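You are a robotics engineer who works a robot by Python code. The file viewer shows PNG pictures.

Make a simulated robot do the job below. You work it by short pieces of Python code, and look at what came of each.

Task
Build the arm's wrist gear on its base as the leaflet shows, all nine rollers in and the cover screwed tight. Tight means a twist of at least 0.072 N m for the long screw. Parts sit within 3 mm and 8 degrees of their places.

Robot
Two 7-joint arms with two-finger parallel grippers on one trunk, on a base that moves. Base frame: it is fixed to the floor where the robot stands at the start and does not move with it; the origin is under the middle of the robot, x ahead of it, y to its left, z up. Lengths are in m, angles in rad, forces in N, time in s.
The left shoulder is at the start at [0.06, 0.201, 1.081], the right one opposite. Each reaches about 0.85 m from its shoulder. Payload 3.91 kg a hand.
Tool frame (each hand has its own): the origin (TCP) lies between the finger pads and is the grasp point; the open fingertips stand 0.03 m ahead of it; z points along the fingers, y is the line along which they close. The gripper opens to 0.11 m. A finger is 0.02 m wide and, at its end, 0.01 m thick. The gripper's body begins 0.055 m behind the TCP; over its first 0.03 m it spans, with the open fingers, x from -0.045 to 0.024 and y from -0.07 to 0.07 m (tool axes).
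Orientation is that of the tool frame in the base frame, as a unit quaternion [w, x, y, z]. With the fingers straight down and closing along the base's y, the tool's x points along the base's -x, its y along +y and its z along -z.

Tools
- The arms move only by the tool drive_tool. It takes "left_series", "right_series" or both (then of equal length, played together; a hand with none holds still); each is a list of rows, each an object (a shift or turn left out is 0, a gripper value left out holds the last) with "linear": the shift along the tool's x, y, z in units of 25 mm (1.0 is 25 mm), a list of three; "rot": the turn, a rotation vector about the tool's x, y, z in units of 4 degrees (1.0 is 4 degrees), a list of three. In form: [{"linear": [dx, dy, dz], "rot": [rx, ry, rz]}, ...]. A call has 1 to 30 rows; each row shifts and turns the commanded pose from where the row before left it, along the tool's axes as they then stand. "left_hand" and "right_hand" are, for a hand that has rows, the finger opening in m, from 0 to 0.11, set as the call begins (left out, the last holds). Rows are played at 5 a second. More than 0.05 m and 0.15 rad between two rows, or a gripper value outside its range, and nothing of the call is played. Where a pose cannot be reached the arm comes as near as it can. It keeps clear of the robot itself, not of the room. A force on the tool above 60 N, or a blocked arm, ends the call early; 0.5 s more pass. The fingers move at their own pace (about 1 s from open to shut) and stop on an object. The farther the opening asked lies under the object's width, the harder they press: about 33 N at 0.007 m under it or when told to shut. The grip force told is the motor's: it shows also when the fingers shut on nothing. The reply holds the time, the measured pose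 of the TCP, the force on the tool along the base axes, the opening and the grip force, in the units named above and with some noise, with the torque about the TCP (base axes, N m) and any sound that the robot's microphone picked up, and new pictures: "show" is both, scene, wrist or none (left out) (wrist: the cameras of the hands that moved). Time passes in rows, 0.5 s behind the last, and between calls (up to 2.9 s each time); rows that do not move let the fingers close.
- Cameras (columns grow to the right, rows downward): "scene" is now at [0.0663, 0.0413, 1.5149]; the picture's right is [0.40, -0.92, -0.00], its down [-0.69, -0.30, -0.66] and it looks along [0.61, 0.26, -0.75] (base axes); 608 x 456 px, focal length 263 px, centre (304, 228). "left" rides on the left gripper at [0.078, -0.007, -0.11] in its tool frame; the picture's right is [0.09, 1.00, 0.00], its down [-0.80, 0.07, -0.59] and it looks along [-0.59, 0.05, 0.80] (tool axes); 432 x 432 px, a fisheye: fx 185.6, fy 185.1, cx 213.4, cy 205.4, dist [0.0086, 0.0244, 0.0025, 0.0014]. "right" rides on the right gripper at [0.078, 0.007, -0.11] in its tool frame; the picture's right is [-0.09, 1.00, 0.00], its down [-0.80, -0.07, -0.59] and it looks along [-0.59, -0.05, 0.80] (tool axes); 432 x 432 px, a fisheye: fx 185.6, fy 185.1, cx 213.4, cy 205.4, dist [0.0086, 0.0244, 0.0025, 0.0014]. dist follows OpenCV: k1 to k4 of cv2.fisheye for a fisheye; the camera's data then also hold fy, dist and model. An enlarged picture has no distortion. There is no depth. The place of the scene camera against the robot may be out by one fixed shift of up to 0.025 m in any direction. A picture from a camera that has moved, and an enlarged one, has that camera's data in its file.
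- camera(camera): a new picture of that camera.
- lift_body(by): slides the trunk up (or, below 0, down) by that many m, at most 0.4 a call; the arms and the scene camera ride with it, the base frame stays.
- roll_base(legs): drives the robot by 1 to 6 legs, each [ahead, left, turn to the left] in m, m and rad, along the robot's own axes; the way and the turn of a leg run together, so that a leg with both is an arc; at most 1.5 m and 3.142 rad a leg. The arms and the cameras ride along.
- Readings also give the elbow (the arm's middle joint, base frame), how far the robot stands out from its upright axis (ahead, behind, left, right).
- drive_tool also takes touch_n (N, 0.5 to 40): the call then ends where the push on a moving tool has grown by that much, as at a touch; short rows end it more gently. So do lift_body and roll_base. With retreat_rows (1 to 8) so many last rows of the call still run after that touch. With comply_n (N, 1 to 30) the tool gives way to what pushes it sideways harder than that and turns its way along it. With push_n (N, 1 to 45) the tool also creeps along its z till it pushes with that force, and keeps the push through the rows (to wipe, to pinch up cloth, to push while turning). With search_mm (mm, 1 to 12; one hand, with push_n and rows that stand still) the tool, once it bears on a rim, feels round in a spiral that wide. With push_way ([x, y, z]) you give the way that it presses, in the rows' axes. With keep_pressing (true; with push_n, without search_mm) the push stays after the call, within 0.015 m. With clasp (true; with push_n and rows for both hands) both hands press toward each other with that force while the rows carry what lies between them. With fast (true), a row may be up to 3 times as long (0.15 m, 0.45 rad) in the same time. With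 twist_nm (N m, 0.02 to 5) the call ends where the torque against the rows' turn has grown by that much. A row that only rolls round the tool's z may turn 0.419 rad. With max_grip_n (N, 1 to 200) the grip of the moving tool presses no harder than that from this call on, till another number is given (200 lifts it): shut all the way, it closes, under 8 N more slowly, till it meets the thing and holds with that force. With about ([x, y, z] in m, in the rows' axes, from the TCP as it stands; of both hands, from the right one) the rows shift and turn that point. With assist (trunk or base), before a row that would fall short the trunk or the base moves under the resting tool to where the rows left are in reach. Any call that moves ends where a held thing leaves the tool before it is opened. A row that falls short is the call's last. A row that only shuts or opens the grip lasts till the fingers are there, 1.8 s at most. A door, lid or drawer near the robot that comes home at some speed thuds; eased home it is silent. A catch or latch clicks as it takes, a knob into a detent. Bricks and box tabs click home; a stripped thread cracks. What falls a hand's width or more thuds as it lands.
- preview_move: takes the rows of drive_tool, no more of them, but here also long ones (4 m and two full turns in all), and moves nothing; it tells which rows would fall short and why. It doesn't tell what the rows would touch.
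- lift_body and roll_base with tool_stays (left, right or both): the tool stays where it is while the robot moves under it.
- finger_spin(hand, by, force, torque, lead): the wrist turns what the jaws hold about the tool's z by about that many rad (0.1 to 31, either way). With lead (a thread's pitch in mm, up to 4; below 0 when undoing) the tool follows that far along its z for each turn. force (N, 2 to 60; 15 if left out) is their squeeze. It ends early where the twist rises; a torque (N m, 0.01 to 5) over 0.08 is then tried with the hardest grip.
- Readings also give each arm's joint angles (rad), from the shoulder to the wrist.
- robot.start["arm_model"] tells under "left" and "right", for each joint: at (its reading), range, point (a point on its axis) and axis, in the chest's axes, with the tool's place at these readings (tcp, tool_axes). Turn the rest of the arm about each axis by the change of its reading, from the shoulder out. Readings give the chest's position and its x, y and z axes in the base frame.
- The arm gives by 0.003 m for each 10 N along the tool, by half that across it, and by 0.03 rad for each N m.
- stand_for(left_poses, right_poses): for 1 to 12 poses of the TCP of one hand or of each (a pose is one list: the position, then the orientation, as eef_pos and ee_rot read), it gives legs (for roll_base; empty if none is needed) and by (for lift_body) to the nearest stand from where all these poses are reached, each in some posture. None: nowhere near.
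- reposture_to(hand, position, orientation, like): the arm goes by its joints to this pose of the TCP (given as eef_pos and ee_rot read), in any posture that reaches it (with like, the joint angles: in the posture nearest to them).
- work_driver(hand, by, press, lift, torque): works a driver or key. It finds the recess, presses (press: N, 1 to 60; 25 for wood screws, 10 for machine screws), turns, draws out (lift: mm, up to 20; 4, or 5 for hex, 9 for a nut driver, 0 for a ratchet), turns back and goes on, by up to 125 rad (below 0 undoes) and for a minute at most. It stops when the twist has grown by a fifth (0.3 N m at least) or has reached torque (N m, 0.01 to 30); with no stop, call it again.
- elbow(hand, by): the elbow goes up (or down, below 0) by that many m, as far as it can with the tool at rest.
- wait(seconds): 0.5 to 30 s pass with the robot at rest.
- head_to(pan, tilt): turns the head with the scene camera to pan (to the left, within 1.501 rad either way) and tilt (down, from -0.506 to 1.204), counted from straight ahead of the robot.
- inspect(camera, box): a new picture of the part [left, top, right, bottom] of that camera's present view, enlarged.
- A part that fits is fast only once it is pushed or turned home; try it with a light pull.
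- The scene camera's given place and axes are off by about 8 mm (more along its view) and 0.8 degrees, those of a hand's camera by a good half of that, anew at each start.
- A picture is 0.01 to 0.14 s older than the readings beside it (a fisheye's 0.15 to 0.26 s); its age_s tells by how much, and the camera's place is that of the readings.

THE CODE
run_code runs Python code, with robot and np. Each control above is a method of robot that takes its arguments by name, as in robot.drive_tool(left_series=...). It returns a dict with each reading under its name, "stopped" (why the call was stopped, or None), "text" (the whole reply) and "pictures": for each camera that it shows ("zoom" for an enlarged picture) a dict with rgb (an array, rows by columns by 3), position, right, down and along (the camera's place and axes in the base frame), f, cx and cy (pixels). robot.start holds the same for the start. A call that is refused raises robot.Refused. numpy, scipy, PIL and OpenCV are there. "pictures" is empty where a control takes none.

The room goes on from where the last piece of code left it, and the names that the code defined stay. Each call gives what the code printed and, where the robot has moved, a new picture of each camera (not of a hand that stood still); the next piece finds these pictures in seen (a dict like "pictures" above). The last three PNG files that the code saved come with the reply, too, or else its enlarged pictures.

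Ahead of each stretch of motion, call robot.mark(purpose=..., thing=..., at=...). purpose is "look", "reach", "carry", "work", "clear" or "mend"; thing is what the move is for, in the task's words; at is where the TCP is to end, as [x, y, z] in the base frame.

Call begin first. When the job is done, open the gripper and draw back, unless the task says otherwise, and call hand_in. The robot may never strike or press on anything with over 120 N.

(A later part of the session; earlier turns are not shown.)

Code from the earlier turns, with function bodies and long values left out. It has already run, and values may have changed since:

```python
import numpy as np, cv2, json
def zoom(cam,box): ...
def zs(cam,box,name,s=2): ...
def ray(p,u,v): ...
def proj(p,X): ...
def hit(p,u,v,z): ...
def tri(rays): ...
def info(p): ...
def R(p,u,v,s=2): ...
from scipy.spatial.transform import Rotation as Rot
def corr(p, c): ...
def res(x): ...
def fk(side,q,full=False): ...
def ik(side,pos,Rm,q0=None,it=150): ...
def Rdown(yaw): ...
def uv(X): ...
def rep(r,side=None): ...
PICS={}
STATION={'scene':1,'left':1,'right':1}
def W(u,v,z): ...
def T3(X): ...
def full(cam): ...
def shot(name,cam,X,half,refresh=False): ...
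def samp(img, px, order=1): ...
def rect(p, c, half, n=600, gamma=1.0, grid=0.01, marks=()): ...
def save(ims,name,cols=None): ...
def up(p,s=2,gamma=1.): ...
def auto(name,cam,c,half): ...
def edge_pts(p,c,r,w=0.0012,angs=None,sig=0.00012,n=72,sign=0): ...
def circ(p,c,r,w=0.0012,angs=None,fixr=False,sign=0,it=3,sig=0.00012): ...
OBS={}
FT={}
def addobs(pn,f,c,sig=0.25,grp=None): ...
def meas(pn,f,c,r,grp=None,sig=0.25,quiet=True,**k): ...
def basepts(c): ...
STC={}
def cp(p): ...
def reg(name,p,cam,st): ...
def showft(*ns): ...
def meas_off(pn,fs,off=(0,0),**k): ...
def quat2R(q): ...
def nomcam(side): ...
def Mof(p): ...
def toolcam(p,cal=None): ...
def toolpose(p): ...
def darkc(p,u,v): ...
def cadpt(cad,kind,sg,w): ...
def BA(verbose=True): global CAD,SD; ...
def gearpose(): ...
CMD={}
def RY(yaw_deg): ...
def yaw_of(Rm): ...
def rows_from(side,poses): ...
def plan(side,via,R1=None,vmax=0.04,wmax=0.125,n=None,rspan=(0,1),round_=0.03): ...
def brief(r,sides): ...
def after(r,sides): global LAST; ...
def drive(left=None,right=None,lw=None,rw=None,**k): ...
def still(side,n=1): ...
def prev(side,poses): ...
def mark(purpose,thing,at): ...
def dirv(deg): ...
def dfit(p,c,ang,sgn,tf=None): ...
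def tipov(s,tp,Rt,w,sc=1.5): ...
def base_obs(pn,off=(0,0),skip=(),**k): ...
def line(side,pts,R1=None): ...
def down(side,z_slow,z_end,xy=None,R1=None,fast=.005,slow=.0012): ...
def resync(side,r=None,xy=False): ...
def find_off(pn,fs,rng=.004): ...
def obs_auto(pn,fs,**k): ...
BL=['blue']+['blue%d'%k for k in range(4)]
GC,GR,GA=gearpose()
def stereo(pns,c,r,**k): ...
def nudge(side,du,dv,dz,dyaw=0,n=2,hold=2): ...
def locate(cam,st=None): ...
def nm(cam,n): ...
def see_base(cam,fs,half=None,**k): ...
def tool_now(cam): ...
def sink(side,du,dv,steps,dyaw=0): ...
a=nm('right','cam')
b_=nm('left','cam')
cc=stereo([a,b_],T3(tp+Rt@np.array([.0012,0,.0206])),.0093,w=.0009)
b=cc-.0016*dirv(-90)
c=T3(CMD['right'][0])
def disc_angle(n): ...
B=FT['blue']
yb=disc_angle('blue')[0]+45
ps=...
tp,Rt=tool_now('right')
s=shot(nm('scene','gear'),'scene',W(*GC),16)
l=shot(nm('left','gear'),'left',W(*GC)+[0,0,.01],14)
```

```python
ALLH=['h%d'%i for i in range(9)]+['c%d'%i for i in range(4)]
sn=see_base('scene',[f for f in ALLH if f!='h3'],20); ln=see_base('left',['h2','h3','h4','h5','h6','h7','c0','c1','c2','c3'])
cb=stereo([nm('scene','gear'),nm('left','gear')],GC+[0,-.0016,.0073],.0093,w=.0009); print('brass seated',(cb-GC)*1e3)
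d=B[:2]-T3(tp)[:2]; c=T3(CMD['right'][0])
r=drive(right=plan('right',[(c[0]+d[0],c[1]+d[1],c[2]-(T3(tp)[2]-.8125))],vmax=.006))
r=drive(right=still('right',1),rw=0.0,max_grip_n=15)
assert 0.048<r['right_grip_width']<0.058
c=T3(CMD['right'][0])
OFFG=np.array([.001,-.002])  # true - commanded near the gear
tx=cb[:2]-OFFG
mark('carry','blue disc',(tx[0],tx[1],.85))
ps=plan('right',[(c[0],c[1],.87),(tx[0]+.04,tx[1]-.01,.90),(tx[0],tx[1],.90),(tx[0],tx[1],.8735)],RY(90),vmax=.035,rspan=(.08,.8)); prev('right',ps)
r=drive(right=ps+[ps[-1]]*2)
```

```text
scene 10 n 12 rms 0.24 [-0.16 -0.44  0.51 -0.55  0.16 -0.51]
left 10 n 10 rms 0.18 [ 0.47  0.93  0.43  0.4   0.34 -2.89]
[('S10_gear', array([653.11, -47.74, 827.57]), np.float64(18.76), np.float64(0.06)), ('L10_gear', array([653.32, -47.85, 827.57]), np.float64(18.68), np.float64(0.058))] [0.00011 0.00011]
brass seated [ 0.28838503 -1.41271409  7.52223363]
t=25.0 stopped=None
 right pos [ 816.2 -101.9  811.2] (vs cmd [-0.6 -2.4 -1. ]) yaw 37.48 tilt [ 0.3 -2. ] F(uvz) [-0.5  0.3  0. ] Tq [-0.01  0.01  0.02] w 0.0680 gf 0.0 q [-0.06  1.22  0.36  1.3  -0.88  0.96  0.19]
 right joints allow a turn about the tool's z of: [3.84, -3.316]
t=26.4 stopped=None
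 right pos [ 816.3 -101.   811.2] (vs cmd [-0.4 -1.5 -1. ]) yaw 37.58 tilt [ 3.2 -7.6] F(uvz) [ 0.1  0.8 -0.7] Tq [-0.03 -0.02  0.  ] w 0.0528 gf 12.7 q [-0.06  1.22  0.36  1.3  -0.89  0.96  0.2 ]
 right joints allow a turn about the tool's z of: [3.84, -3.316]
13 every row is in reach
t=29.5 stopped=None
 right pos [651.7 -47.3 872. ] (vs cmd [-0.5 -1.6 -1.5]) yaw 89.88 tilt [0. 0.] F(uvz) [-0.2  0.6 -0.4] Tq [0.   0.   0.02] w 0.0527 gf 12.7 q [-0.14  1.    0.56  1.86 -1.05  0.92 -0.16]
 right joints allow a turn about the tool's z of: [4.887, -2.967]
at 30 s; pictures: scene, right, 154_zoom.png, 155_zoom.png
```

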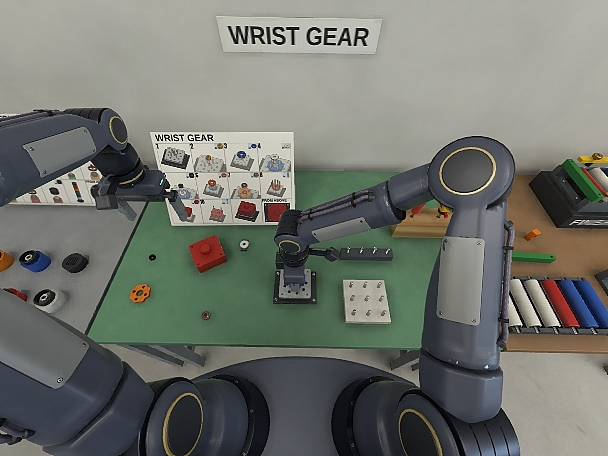

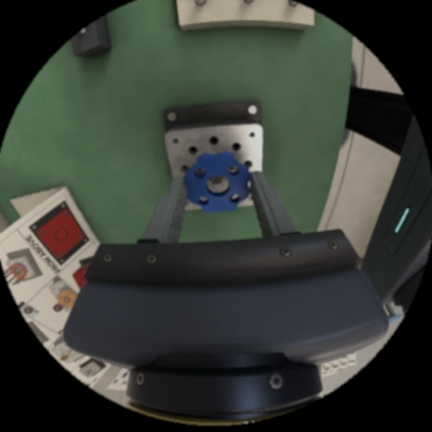

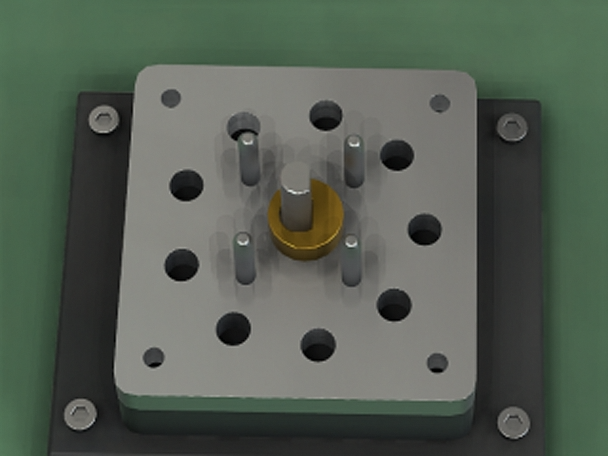

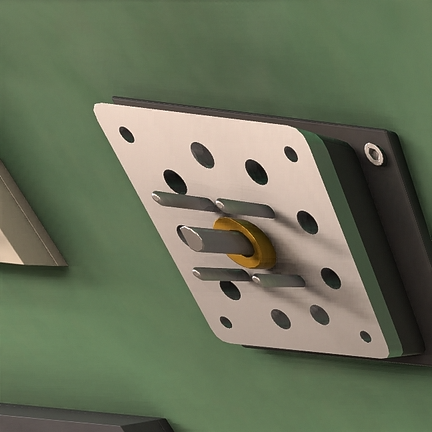

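```python
see_base('right',['h0','h1','h8','c1','c2'],52); see_base('left',['h3','h4','h5','h6','c0','c3'])
tp,Rt=tool_now('right'); print('tool',T3(tp)*1e3,yaw_of(Rt),T3(Rt[:,2])*1e3)
def disc_now(cams,c0,a0=45):
    pns=[]
    for cam in cams: pns.append(nm(cam,'disc')); auto(pns[-1],cam,c0,.03)
    H=np.array([stereo(pns,c0+.0185*dirv(a0+90*k),.0044,w=.0012) for k in range(4)]); c=H.mean(0)
    z=(H[:,0]-c[0])+1j*(H[:,1]-c[1]); ang=np.degrees(np.angle((z*np.exp(-1j*np.radians(45+90*np.arange(4)))).mean()))
    print('disc - shaft',((c-GC)*1e3).round(2),'turn',round(ang,2),'z',((H[:,2]-c[2])*1e3).round(2))
    save([rect(PICS[n],c,.033,700,marks=[(*h[:2],.0044) for h in H]+[(*c[:2],.00975)]+[(GC[0]+i*.0131,GC[1]+j*.0131,.0023) for i in(-1,1) for j in(-1,1)],grid=.005) for n in pns],'a.png')
    return c,ang
cd,ang=disc_now(['right','left'],T3(tp+Rt@np.array([0,0,.0203])))
print('in tool',Rt.T@(W(*cd)-tp)*1e3)
```

```text
right 13 n 5 rms 0.11 [-0.8  -1.15  0.13  0.62 -0.55 -0.37]
left 13 n 6 rms 0.19 [ 0.07  0.88  0.35 -0.17  1.02 -2.29]
tool [652.26600086 -47.78484937 872.93179735] 89.9815106444491 [ 2.46592367e-01  1.54916503e+00 -9.99998770e+02]
[('R13_disc', array([665.18, -35.43, 853.05]), np.float64(8.91), np.float64(0.036)), ('L13_disc', array([665.23, -35.43, 853.05]), np.float64(8.97), np.float64(0.028))] [2.e-05 2.e-05]
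[('R13_disc', array([639.11, -35.41, 852.91]), np.float64(8.98), np.float64(0.035)), ('L13_disc', array([639.09, -35.41, 852.91]), np.float64(8.97), np.float64(0.031))] [1.e-05 1.e-05]
[('R13_disc', array([639.05, -61.57, 852.7 ]), np.float64(8.84), np.float64(0.073)), ('L13_disc', array([639.07, -61.57, 852.7 ]), np.float64(8.98), np.float64(0.036))] [1.e-05 1.e-05]
[('R13_disc', array([665.15, -61.58, 852.85]), np.float64(8.85), np.float64(0.066)), ('L13_disc', array([665.22, -61.58, 852.85]), np.float64(8.94), np.float64(0.038))] [4.e-05 4.e-05]
disc - shaft [-0.8  -2.13 32.83] turn -0.05 z [ 0.17  0.04 -0.18 -0.03]
in tool [ 0.74083734  0.13098078 20.05665638]
at 30 s; pictures: a.png
```

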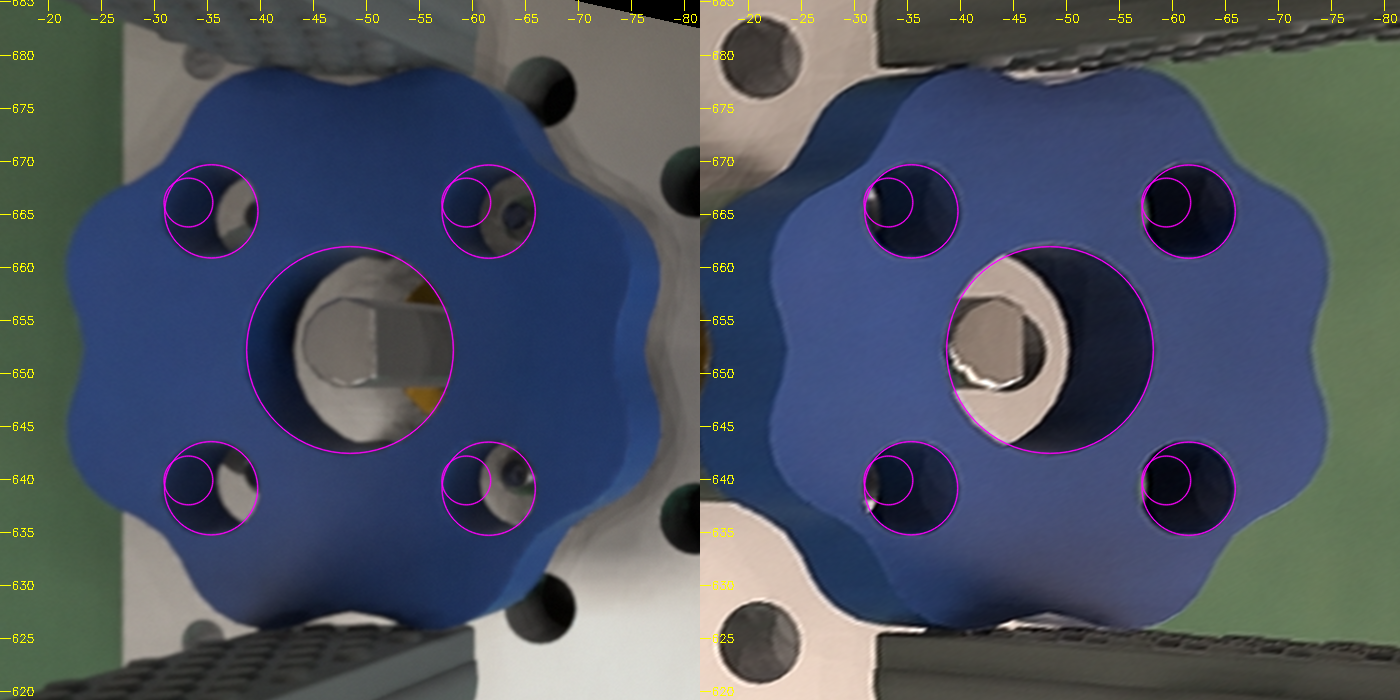

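```python
r=drive(right=sink('right',.0012,.0007,[(.5,.5),(15.5,2.6),(4.5,1.1),(4,2),(2,1.)]),touch_n=3)
resync('right')
see_base('right',['c1','c2','h0'],56); see_base('left',['c0','c1','c2','c3'])
tp,Rt=tool_now('right'); print('tool',T3(tp)*1e3,yaw_of(Rt),T3(Rt[:,2])*1e3)
a=nm('right','v'); b_=nm('left','v'); shot(a,'right',W(*GC)+[0,0,.008],48); shot(b_,'left',W(*GC)+[0,0,.008],14)
save([up(PICS[a]),up(PICS[b_])],'a.png')
```

```text
t=32.1 stopped=stopped in row 11 (right hand): the force on the tool changed by as much as was asked; the commanded pose now lies on the row's line, as far along as the tool got
 right pos [653.3 -46.2 855.3] (vs cmd [-0.1 -1.1  8.3]) yaw 89.88 tilt [0. 0.] F(uvz) [-0.2 -0.2 -1.2] Tq [-0.02 -0.02  0.02] w 0.0527 gf 12.4 q [-0.15  1.03  0.52  1.85 -1.08  0.89 -0.14]
 right joints allow a turn about the tool's z of: [4.887, -2.967]
 stopped in row 11 (right hand): the force on the tool changed by as much as was asked; the commanded pose now lies on the row's line, as far along as the tool got
right 14 n 3 rms 0.09 [-0.63 -1.49  0.69  0.62 -0.22 -0.82]
L14_base c1 [686.39 -80.84 820.05] d=5.56 res 0.273
L14_base c2 [617.33 -80.5  820.05] d=5.17 res 0.313
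left 14 n 4 rms 1.64 [-0.32  2.8   1.14  2.12 -0.95  2.81]
tool [654.30344578 -47.03319325 856.22888138] 89.98213786226138 [ 8.77549944e-01  2.08907675e+00 -9.99997433e+02]
at 32 s; pictures: scene, right, a.png
```

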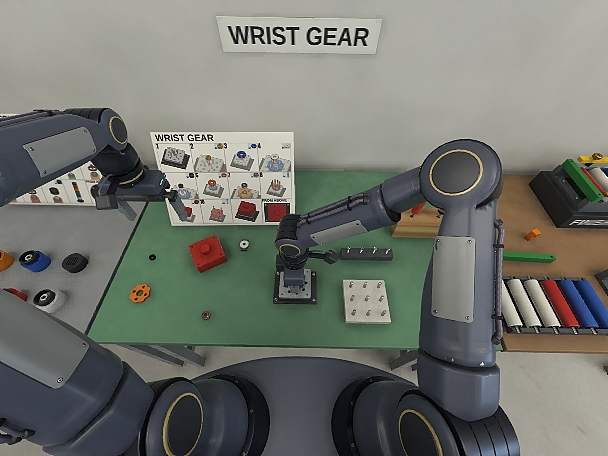

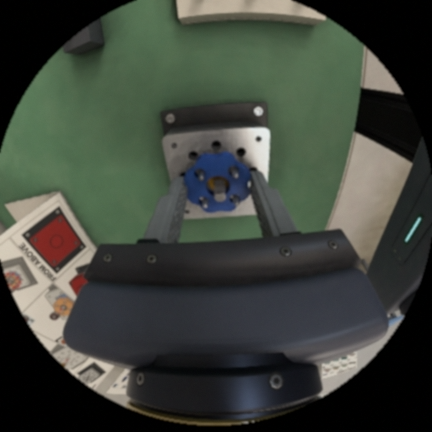

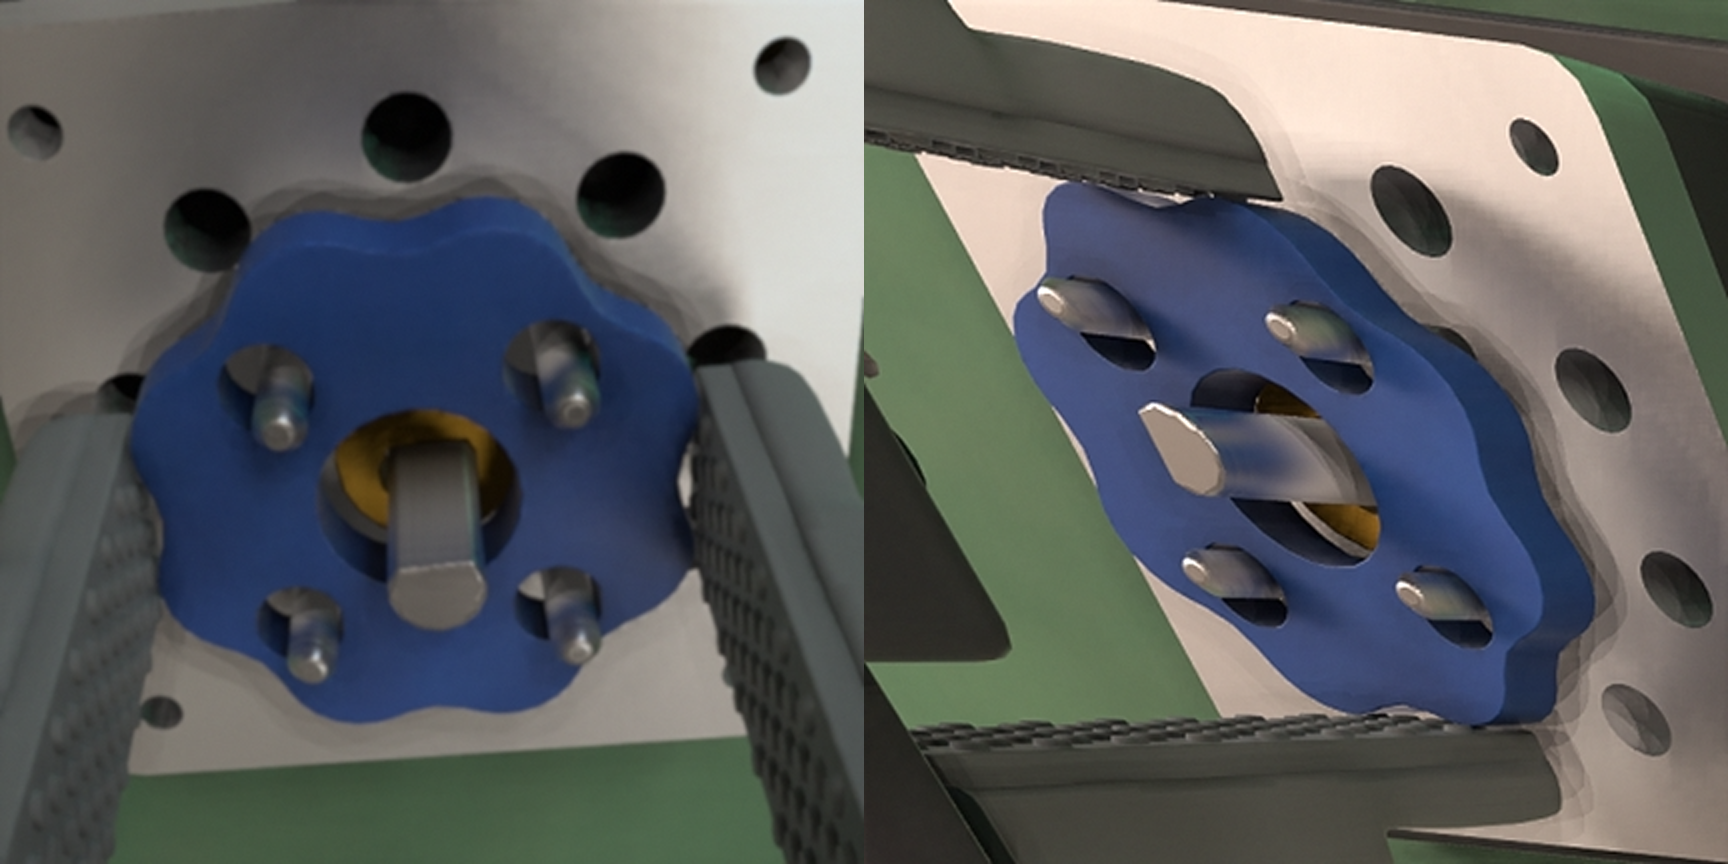

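```python
def forget(cam):
    for k in [k for k in OBS if PICS[k[0]]['cam']==cam and PICS[k[0]]['st']==STATION[cam]]: del OBS[k]
    STC.pop((cam,STATION[cam]),None)
forget('left'); see_base('left',['h3','h4','h5','h6','c0','c3'])
forget('right'); see_base('right',['c1','c2','h0','h8','h1'],58)
tp,Rt=tool_now('right'); print('tool',T3(tp)*1e3,yaw_of(Rt),T3(Rt[:,2])*1e3)
cd,ang=disc_now(['right','left'],T3(tp+Rt@np.array([.00074,0.00013,.02])))
```

```text
left 14 n 6 rms 0.2 [ 0.02  0.86  0.34 -0.09  0.93 -2.34]
right 14 n 5 rms 0.1 [-0.67 -1.51  0.7   0.57 -0.25 -0.9 ]
tool [654.34348936 -47.03833742 856.21445284] 89.98495916280291 [ 9.52032322e-01  2.13159103e+00 -9.99997275e+02]
[('R14_disc', array([667.29, -34.67, 836.37]), np.float64(8.98), np.float64(0.068)), ('L14_disc', array([667.11, -34.66, 836.37]), np.float64(9.05), np.float64(0.064))] [9.e-05 9.e-05]
[('R14_disc', array([641.17, -34.64, 836.18]), np.float64(9.02), np.float64(0.098)), ('L14_disc', array([640.98, -34.65, 836.18]), np.float64(9.1), np.float64(0.071))] [9.e-05 9.e-05]
[('R14_disc', array([641.31, -61.06, 835.72]), np.float64(8.28), np.float64(0.097)), ('L14_disc', array([641.02, -61.01, 835.72]), np.float64(9.05), np.float64(0.05))] [0.00014 0.00014]
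[('R14_disc', array([667.31, -60.86, 836.08]), np.float64(8.85), np.float64(0.043)), ('L14_disc', array([667.11, -60.85, 836.08]), np.float64(9.02), np.float64(0.042))] [0.0001 0.0001]
disc - shaft [ 1.22 -1.44 16.03] turn 0.13 z [ 0.29  0.1  -0.4   0.  ]
at 32 s; pictures: a.png
```

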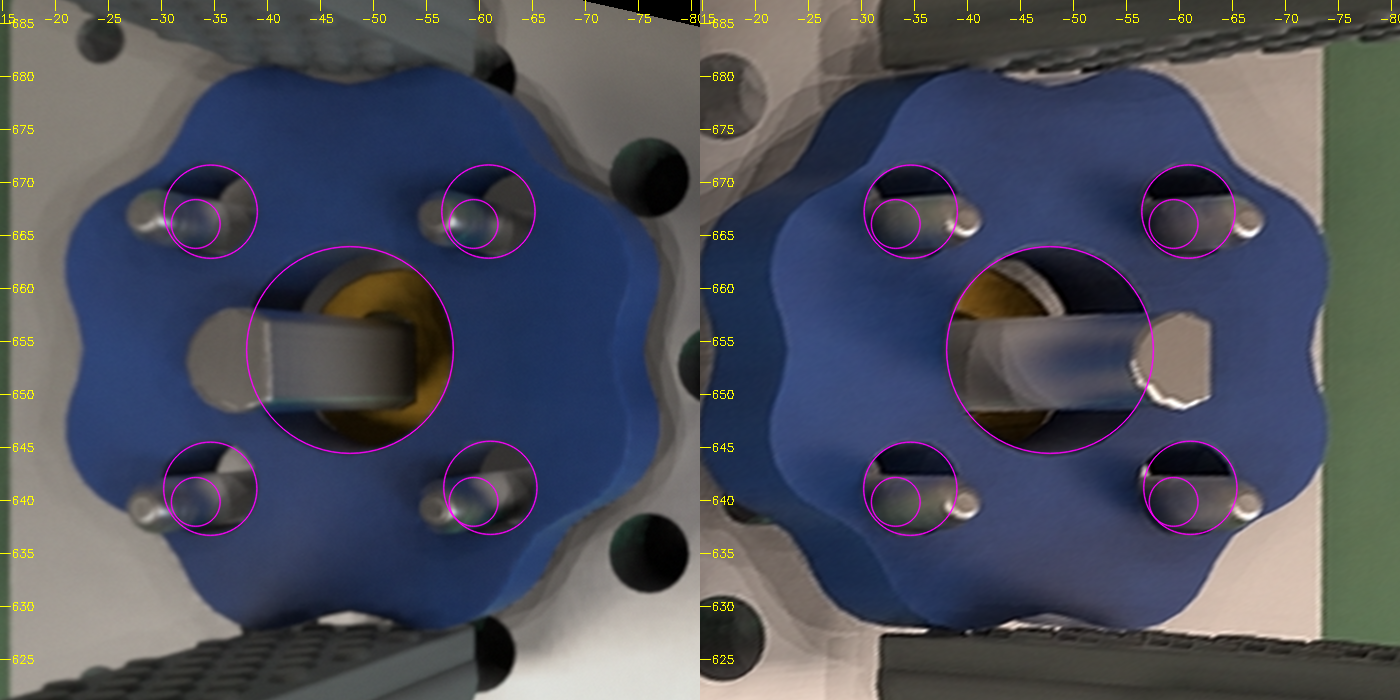

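```python
r=drive(right=sink('right',-.0011,0,[(.01,1),(.01,1),(4,1.),(3.5,1.8),(2.5,.9)]),touch_n=3)
resync('right')
see_base('right',['c1','c2'],60); 
tp,Rt=tool_now('right'); print('tool',T3(tp)*1e3,yaw_of(Rt),T3(Rt[:,2])*1e3)
a=nm('right','v'); b_=nm('left','v'); shot(a,'right',W(*GC)+[0,0,.008],48); shot(b_,'left',W(*GC)+[0,0,.008],14)
save([up(PICS[a]),up(PICS[b_])],'a.png')
```

```text
t=34.9 stopped=stopped in row 11 (right hand): the force on the tool changed by as much as was asked; the commanded pose now lies on the row's line, as far along as the tool got
 right pos [651.4 -46.7 848.2] (vs cmd [-0.9 -1.6  2.9]) yaw 89.88 tilt [0. 0.] F(uvz) [ 0.1  0.9 -0.2] Tq [-0.03  0.01  0.02] w 0.0527 gf 12.4 q [-0.16  1.05  0.51  1.85 -1.1   0.87 -0.13]
 right joints allow a turn about the tool's z of: [4.887, -2.967]
 stopped in row 11 (right hand): the force on the tool changed by as much as was asked; the commanded pose now lies on the row's line, as far along as the tool got
right 15 n 2 rms 0.06 [-0.82 -0.15 -0.09  0.12 -0.73  0.52]
tool [653.58199923 -47.34283676 848.3528733 ] 89.9842505809658 [   1.779248      1.91620318 -999.99658122]
at 35 s; pictures: scene, right, a.png
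```

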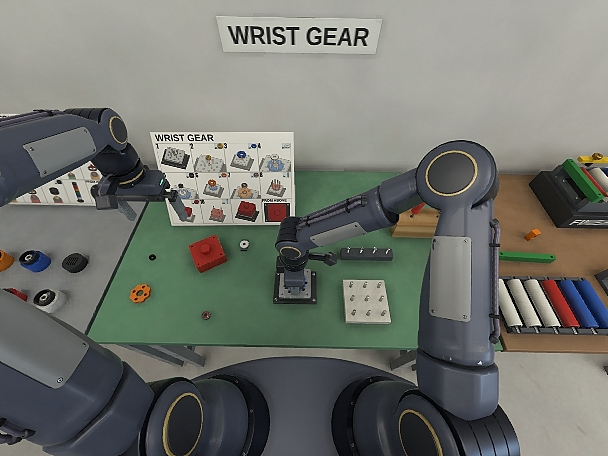

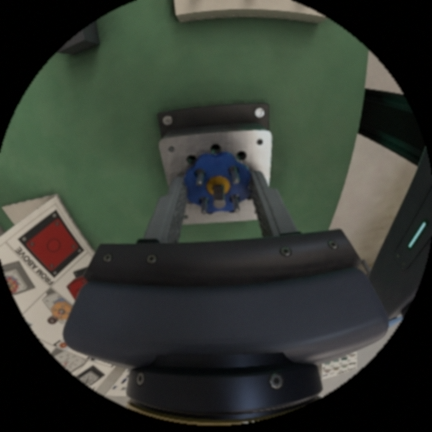

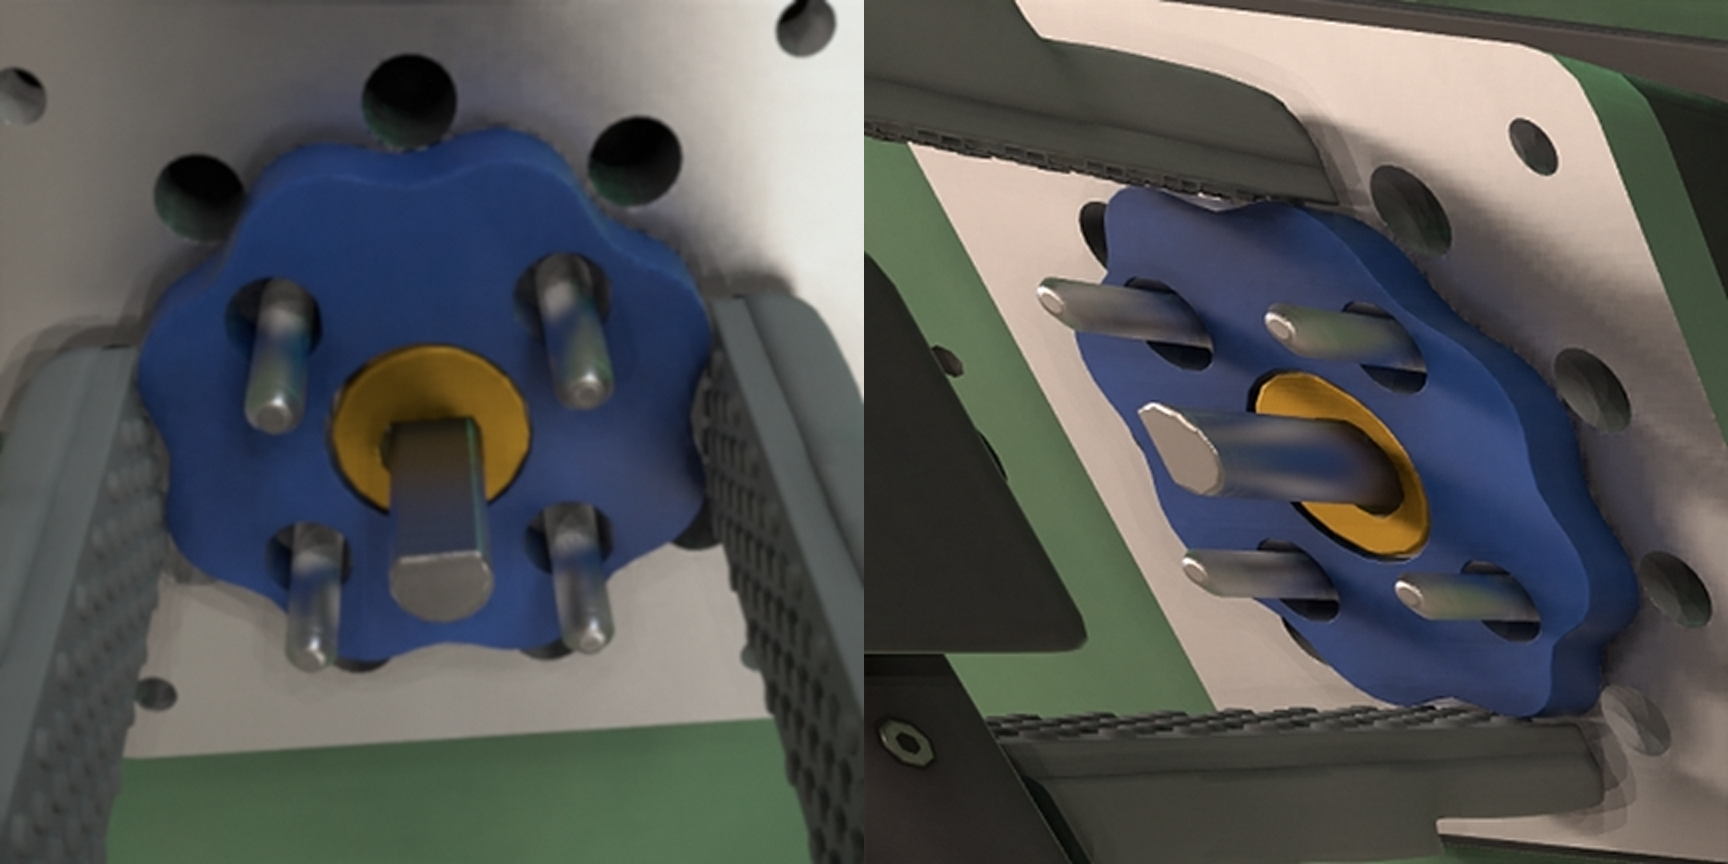

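```python
c=T3(CMD['right'][0]); Wa=FT['washer']
mark('clear','blue disc',(.70,-.25,.95))
r=drive(right=still('right',1),rw=0.061)
mark('reach','white washer',(Wa[0],Wa[1],.818))
pr=plan('right',[(c[0],c[1],.915),(.70,-.25,.95)],RY(0),vmax=.035,rspan=(.2,1),round_=.03)
pl=plan('left',[(Wa[0]-.005,Wa[1]+.01,.89),(Wa[0],Wa[1],.836)],RY(0),n=len(pr))
prev('right',pr);prev('left',pl)
r=drive(right=pr+[pr[-1]]*2,left=pl+[pl[-1]]*2,lw=0.04)
```

```text
t=35.7 stopped=None
 right pos [651.2 -46.5 848. ] (vs cmd [-1.1 -1.4 -0.2]) yaw 89.88 tilt [0. 0.] F(uvz) [-0.8 -0.5  1. ] Tq [ 0.01 -0.    0.01] w 0.0607 gf 0.0 q [-0.16  1.05  0.51  1.85 -1.1   0.87 -0.13]
 right joints allow a turn about the tool's z of: [4.887, -2.967]
19 every row is in reach
19 every row is in reach
t=40.9 stopped=None
 left pos [792.1 125.3 836.6] (vs cmd [-0.9  1.9  0.6]) yaw -0.07 tilt [-0.3 -2. ] F(uvz) [0.5 0.1 0.8] Tq [ 0.01 -0.01  0.03] w 0.0401 gf 0.1 q [-0.06  0.92 -0.1   1.54 -0.42  0.72  0.31]
 right pos [ 699.3 -251.1  948.7] (vs cmd [-0.7 -1.1 -1.3]) yaw 0.16 tilt [4.3 1.3] F(uvz) [ 0.4  0.6 -0.6] Tq [-0.02  0.01 -0.04] w 0.0607 gf 0.1 q [ 0.13  0.52  0.31  1.91 -0.66  0.89  0.61]
 left joints allow a turn about the tool's z of: [3.665, -3.665]
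 right joints allow a turn about the tool's z of: [3.84, -4.014]
at 41 s; pictures: scene, right, left
```

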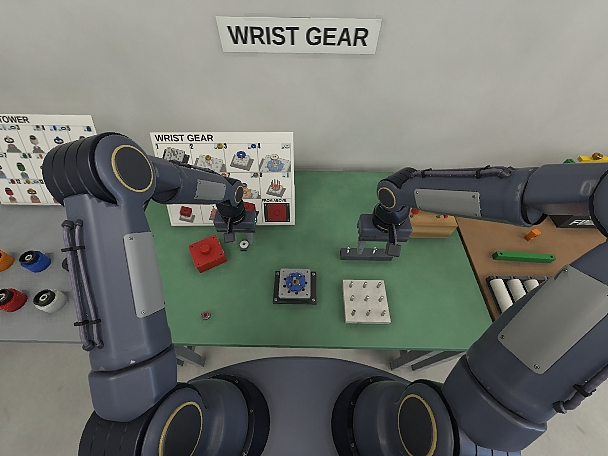

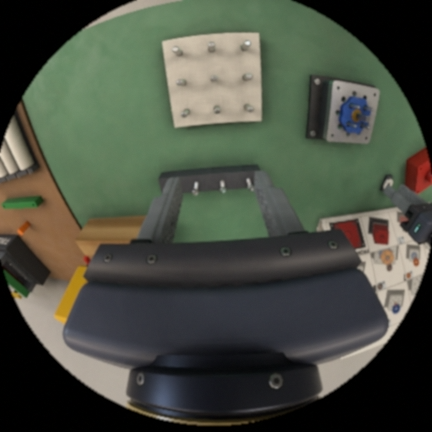

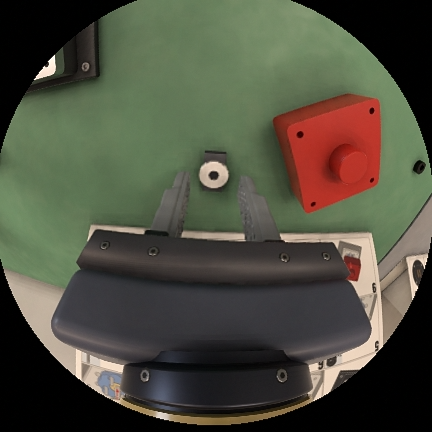

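```python
n=nm('left','washer'); auto(n,'left',FT['washer'],.022); obs_auto(n,['washer'],sign=1)
n=nm('left','cover'); auto(n,'left',np.mean([FT['cov%d'%k] for k in range(4)],0),.055); obs_auto(n,['cov%d'%k for k in range(4)],sign=1,sig=.4)
n=nm('right','base'); auto(n,'right',GC,.045); obs_auto(n,['c0','c1','c2','c3','h0','h1','h8'],sign=1,sig=.4)
n=nm('right','washer'); auto(n,'right',FT['washer'],.02)
BA(); GC,GR,GA=gearpose(); showft('washer','black','orange','bearing')
tp,Rt=tool_now('left'); print('tool',T3(tp)*1e3,yaw_of(Rt),T3(Rt[:,2])*1e3,'washer in tool',Rt.T@(W(*FT['washer'])-tp)*1e3)
Wa=FT['washer']
save([rect(PICS[nm('left','washer')],Wa,.022,600,marks=[(*Wa[:2],.0134)],grid=.005),rect(PICS[nm('left','washer')],Wa-[0,0,.0042],.022,600,marks=[(*Wa[:2],.0134)],grid=.005),rect(PICS['R3_washer'],Wa-[0,0,.0042],.022,600,marks=[(*Wa[:2],.0134)],grid=.005)],'a.png')
s=shot(nm('scene','gear'),'scene',W(*GC),16)
save([up(PICS[nm('right','base')],1.6),up(s,1.5)],'b.png')
```

```text
L17_cover cov0 [799.15 215.47 821.2 ] d=5.17 res 0.121
L17_cover cov3 [764.84 275.21 821.2 ] d=5.44 res 0.132
rms 0.38 worst [(('S1_Rtip-1', 'f', -1), array([-0.3, -4. ])), (('S2_tips', 'f', -1), array([-1.6,  2.4])), (('S2_tips', 'n', -1), array([-2.1,  2.1])), (('S2_tips', 'n', 1), array([-1.7,  2. ]))]
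scene [  2.81 -23.72  -5.16  -6.11   0.41 -11.15] +- [0.86 1.47 1.87 1.41 1.38 1.28]
left [-0.48  0.75  0.46  1.34 -3.77  5.19] +- [0.06 1.21 1.63 0.91 0.6  0.32]
right [-3.51  1.06  1.69  5.82 -1.83 -1.27] +- [0.06 1.21 1.63 1.06 0.59 0.31]
CAD [ 23.25  25.2   45.91 -67.75   9.6    0.65  25.77] +- [0.2  0.04 0.07 2.01 0.09 0.13 2.04]
('left', 17) [ 0.73  0.    0.09  0.27  0.61 -0.06]
('right', 15) [-0.15 -0.11 -0.26  0.12 -0.28  0.52]
('right', 17) [ 1.28  0.17  0.17 -0.08 -0.29  1.53]
washer [792.27 123.19 796.38] +- [0.3  0.28 2.05]
black [741.97 406.06 792.11] +- [0.41 0.51 2.09]
orange [624.3  399.65 792.35] +- [0.4  0.47 2.07]
bearing [565.43 196.9  792.18] +- [0.35 0.31 2.05]
tool [792.00500972 123.65078586 837.55689194] -0.1866998291336423 [ 5.35474145e-01 -1.87183572e+00 -9.99998105e+02] washer in tool [-0.24578353 -0.3793723  41.17581869]
at 41 s; pictures: a.png, b.png
```

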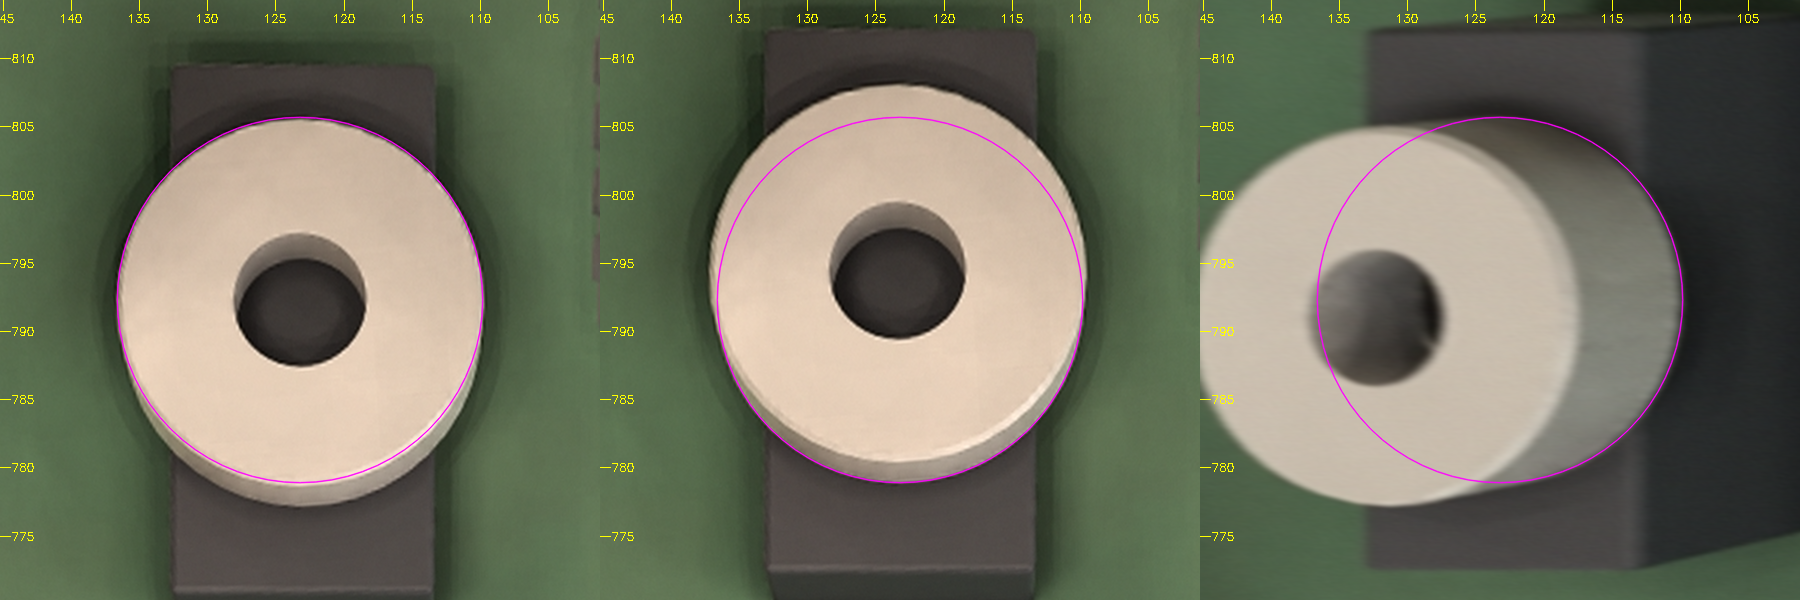

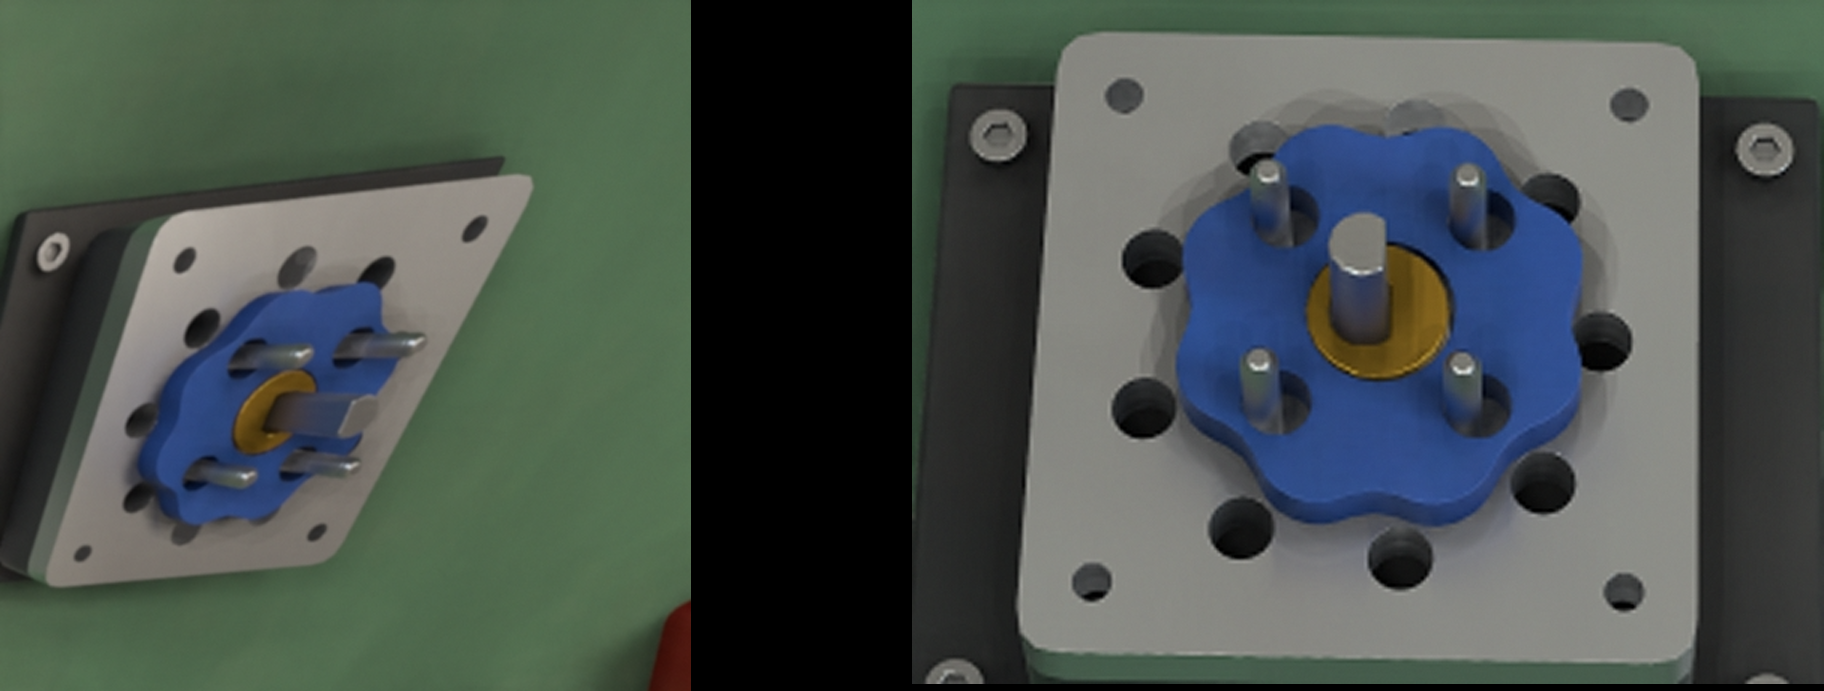

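```python
c=T3(CMD['left'][0]); d=Wa-T3(tp)
r=drive(left=plan('left',[(c[0]+d[0],c[1]+d[1],c[2]+d[2]+.0210)],vmax=.006))
r=drive(left=still('left',1),lw=0.0,max_grip_n=15)
assert 0.022<r['left_grip_width']<0.029
c=T3(CMD['left'][0]); tx=GC[:2]
mark('carry','white washer',(tx[0],tx[1],.868))
ps=plan('left',[(c[0],c[1],.88),(tx[0]+.02,tx[1]+.025,.90),(tx[0],tx[1],.90),(tx[0],tx[1],.8775)],RY(-90),vmax=.035,rspan=(.08,.9)); prev('left',ps)
r=drive(left=ps+[ps[-1]]*2)
a=nm('left','v'); b_=nm('right','v'); shot(a,'left',W(*GC)+[0,0,.012],52); shot(b_,'right',W(*GC)+[0,0,.02],20)
save([up(PICS[a]),up(PICS[b_])],'a.png')
```

```text
t=42.2 stopped=None
 left pos [791.4 123.4 816.7] (vs cmd [-1.9  0.5  0.9]) yaw -0.07 tilt [-0.3 -2. ] F(uvz) [ 0.7 -0.2  0.2] Tq [ 0.02 -0.03  0.  ] w 0.0401 gf 0.0 q [-0.05  0.97 -0.1   1.54 -0.42  0.68  0.32]
 left joints allow a turn about the tool's z of: [3.665, -3.665]
t=43.6 stopped=None
 left pos [791.3 123.2 816.5] (vs cmd [-1.9  0.3  0.7]) yaw -0.07 tilt [-2.   0.3] F(uvz) [-0.5 -0.5 -0.1] Tq [ 0.02 -0.05  0.02] w 0.0260 gf 12.5 q [-0.05  0.97 -0.11  1.54 -0.42  0.68  0.32]
 left joints allow a turn about the tool's z of: [3.665, -3.665]
18 every row is in reach
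t=47.7 stopped=None
 left pos [651.3 -48.2 878.8] (vs cmd [-0.9 -1.7  1.3]) yaw -89.70 tilt [4.4 0.7] F(uvz) [-0.9 -0.4 -0.3] Tq [ 0.02 -0.04 -0.01] w 0.0260 gf 12.8 q [-0.3   0.83  0.24  1.94 -0.8   0.72 -0.4 ]
 left joints allow a turn about the tool's z of: [2.793, -5.061]
at 48 s; pictures: scene, left, a.png
```

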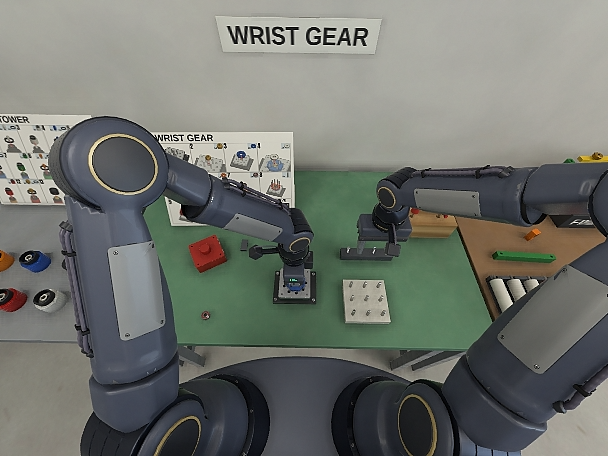

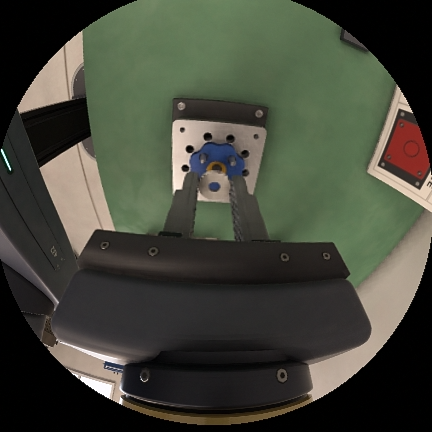

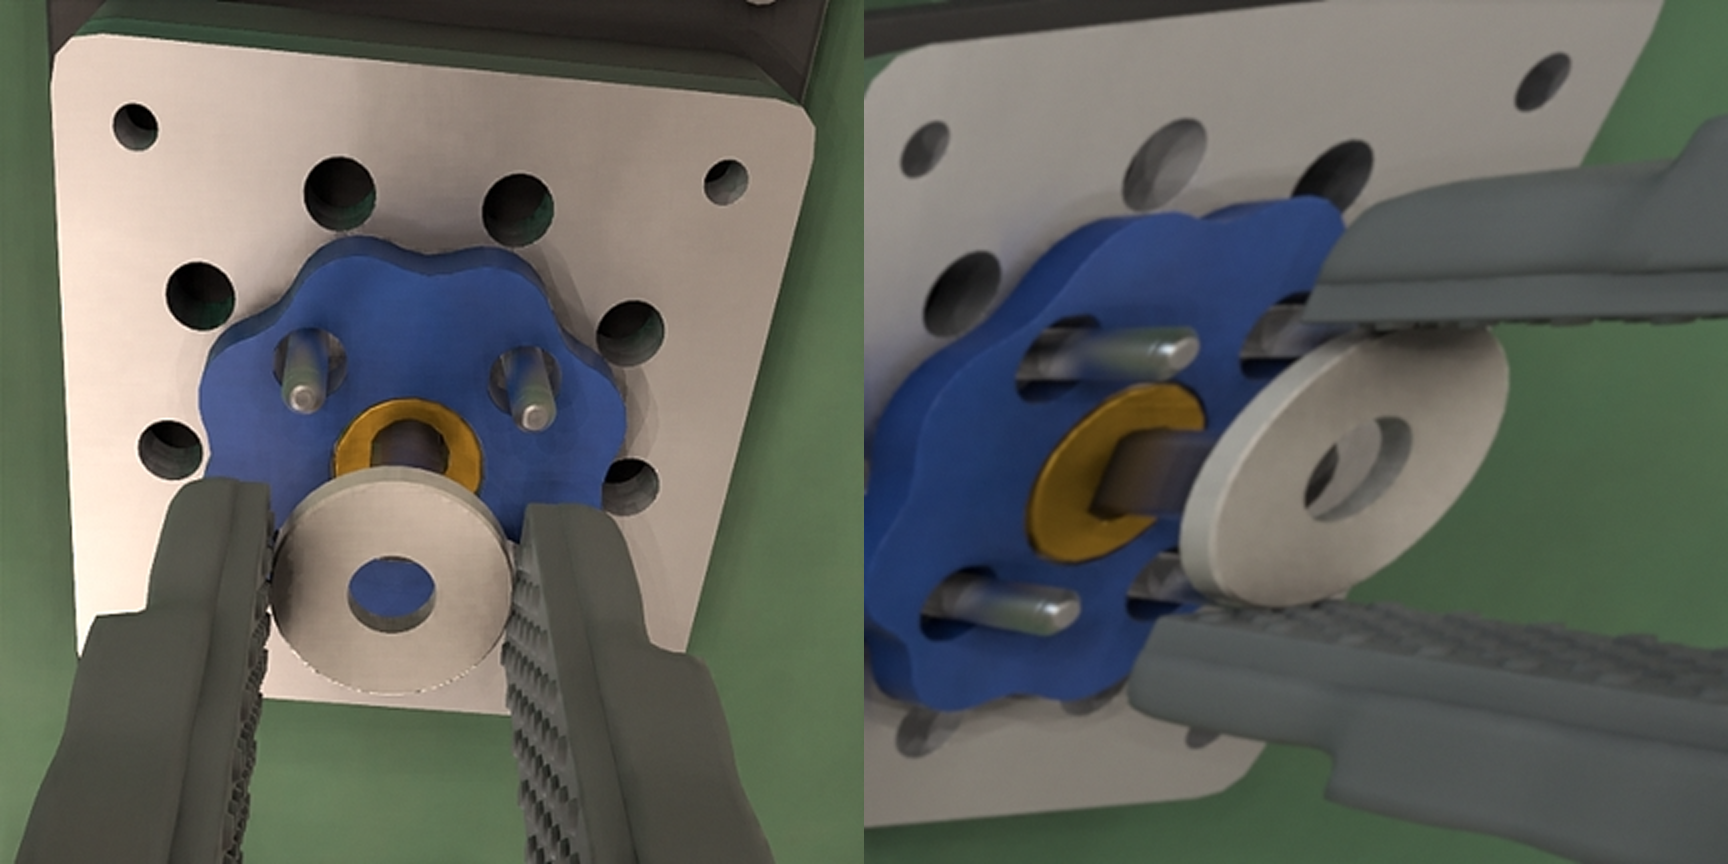

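```python
LH=['c0','c3','h3','h4','h5','h6']; RH=['c1','c2','c3','h0','h1','h8']
see_base('left',LH,54); see_base('right',RH,sig=.35)
tp,Rt=tool_now('left'); print('tool',T3(tp)*1e3,yaw_of(Rt),T3(Rt[:,2])*1e3)
a=nm('left','w'); b_=nm('right','w'); X=tp+Rt@np.array([0,0,.021]); shot(a,'left',X,24); shot(b_,'right',X,14)
cc=stereo([a,b_],T3(X),.00485,w=.0012); print('washer - shaft',(cc-GC)*1e3,'in tool',Rt.T@(W(*cc)-tp)*1e3)
save([rect(PICS[n],cc,.016,700,marks=[(*cc[:2],.00485),(*cc[:2],.0134),(*GC[:2],.0043)],grid=.005) for n in(a,b_)],'a.png')
```

```text
left 20 n 6 rms 0.18 [ 1.92 -0.56 -1.13  0.6   1.33 -0.73]
R20_base h0 [651.47 -79.21 820.21] d=7.64 res 0.150
right 20 n 6 rms 0.6 [ 1.49  0.    0.29 -0.5  -0.24  1.67]
tool [650.20633751 -48.07467454 879.84219911] -89.76749178409004 [   3.31623744   -1.67786747 -999.99309364]
[('L20_w', array([650.31, -48.47, 858.66]), np.float64(9.75), np.float64(0.013)), ('R20_w', array([650.33, -48.47, 858.66]), np.float64(9.71), np.float64(0.017))] [1.e-05 1.e-05]
washer - shaft [-1.89003627 -2.00145504 38.44078527] in tool [-0.35956317  0.03973827 21.1877177 ]
at 48 s; pictures: a.png
```

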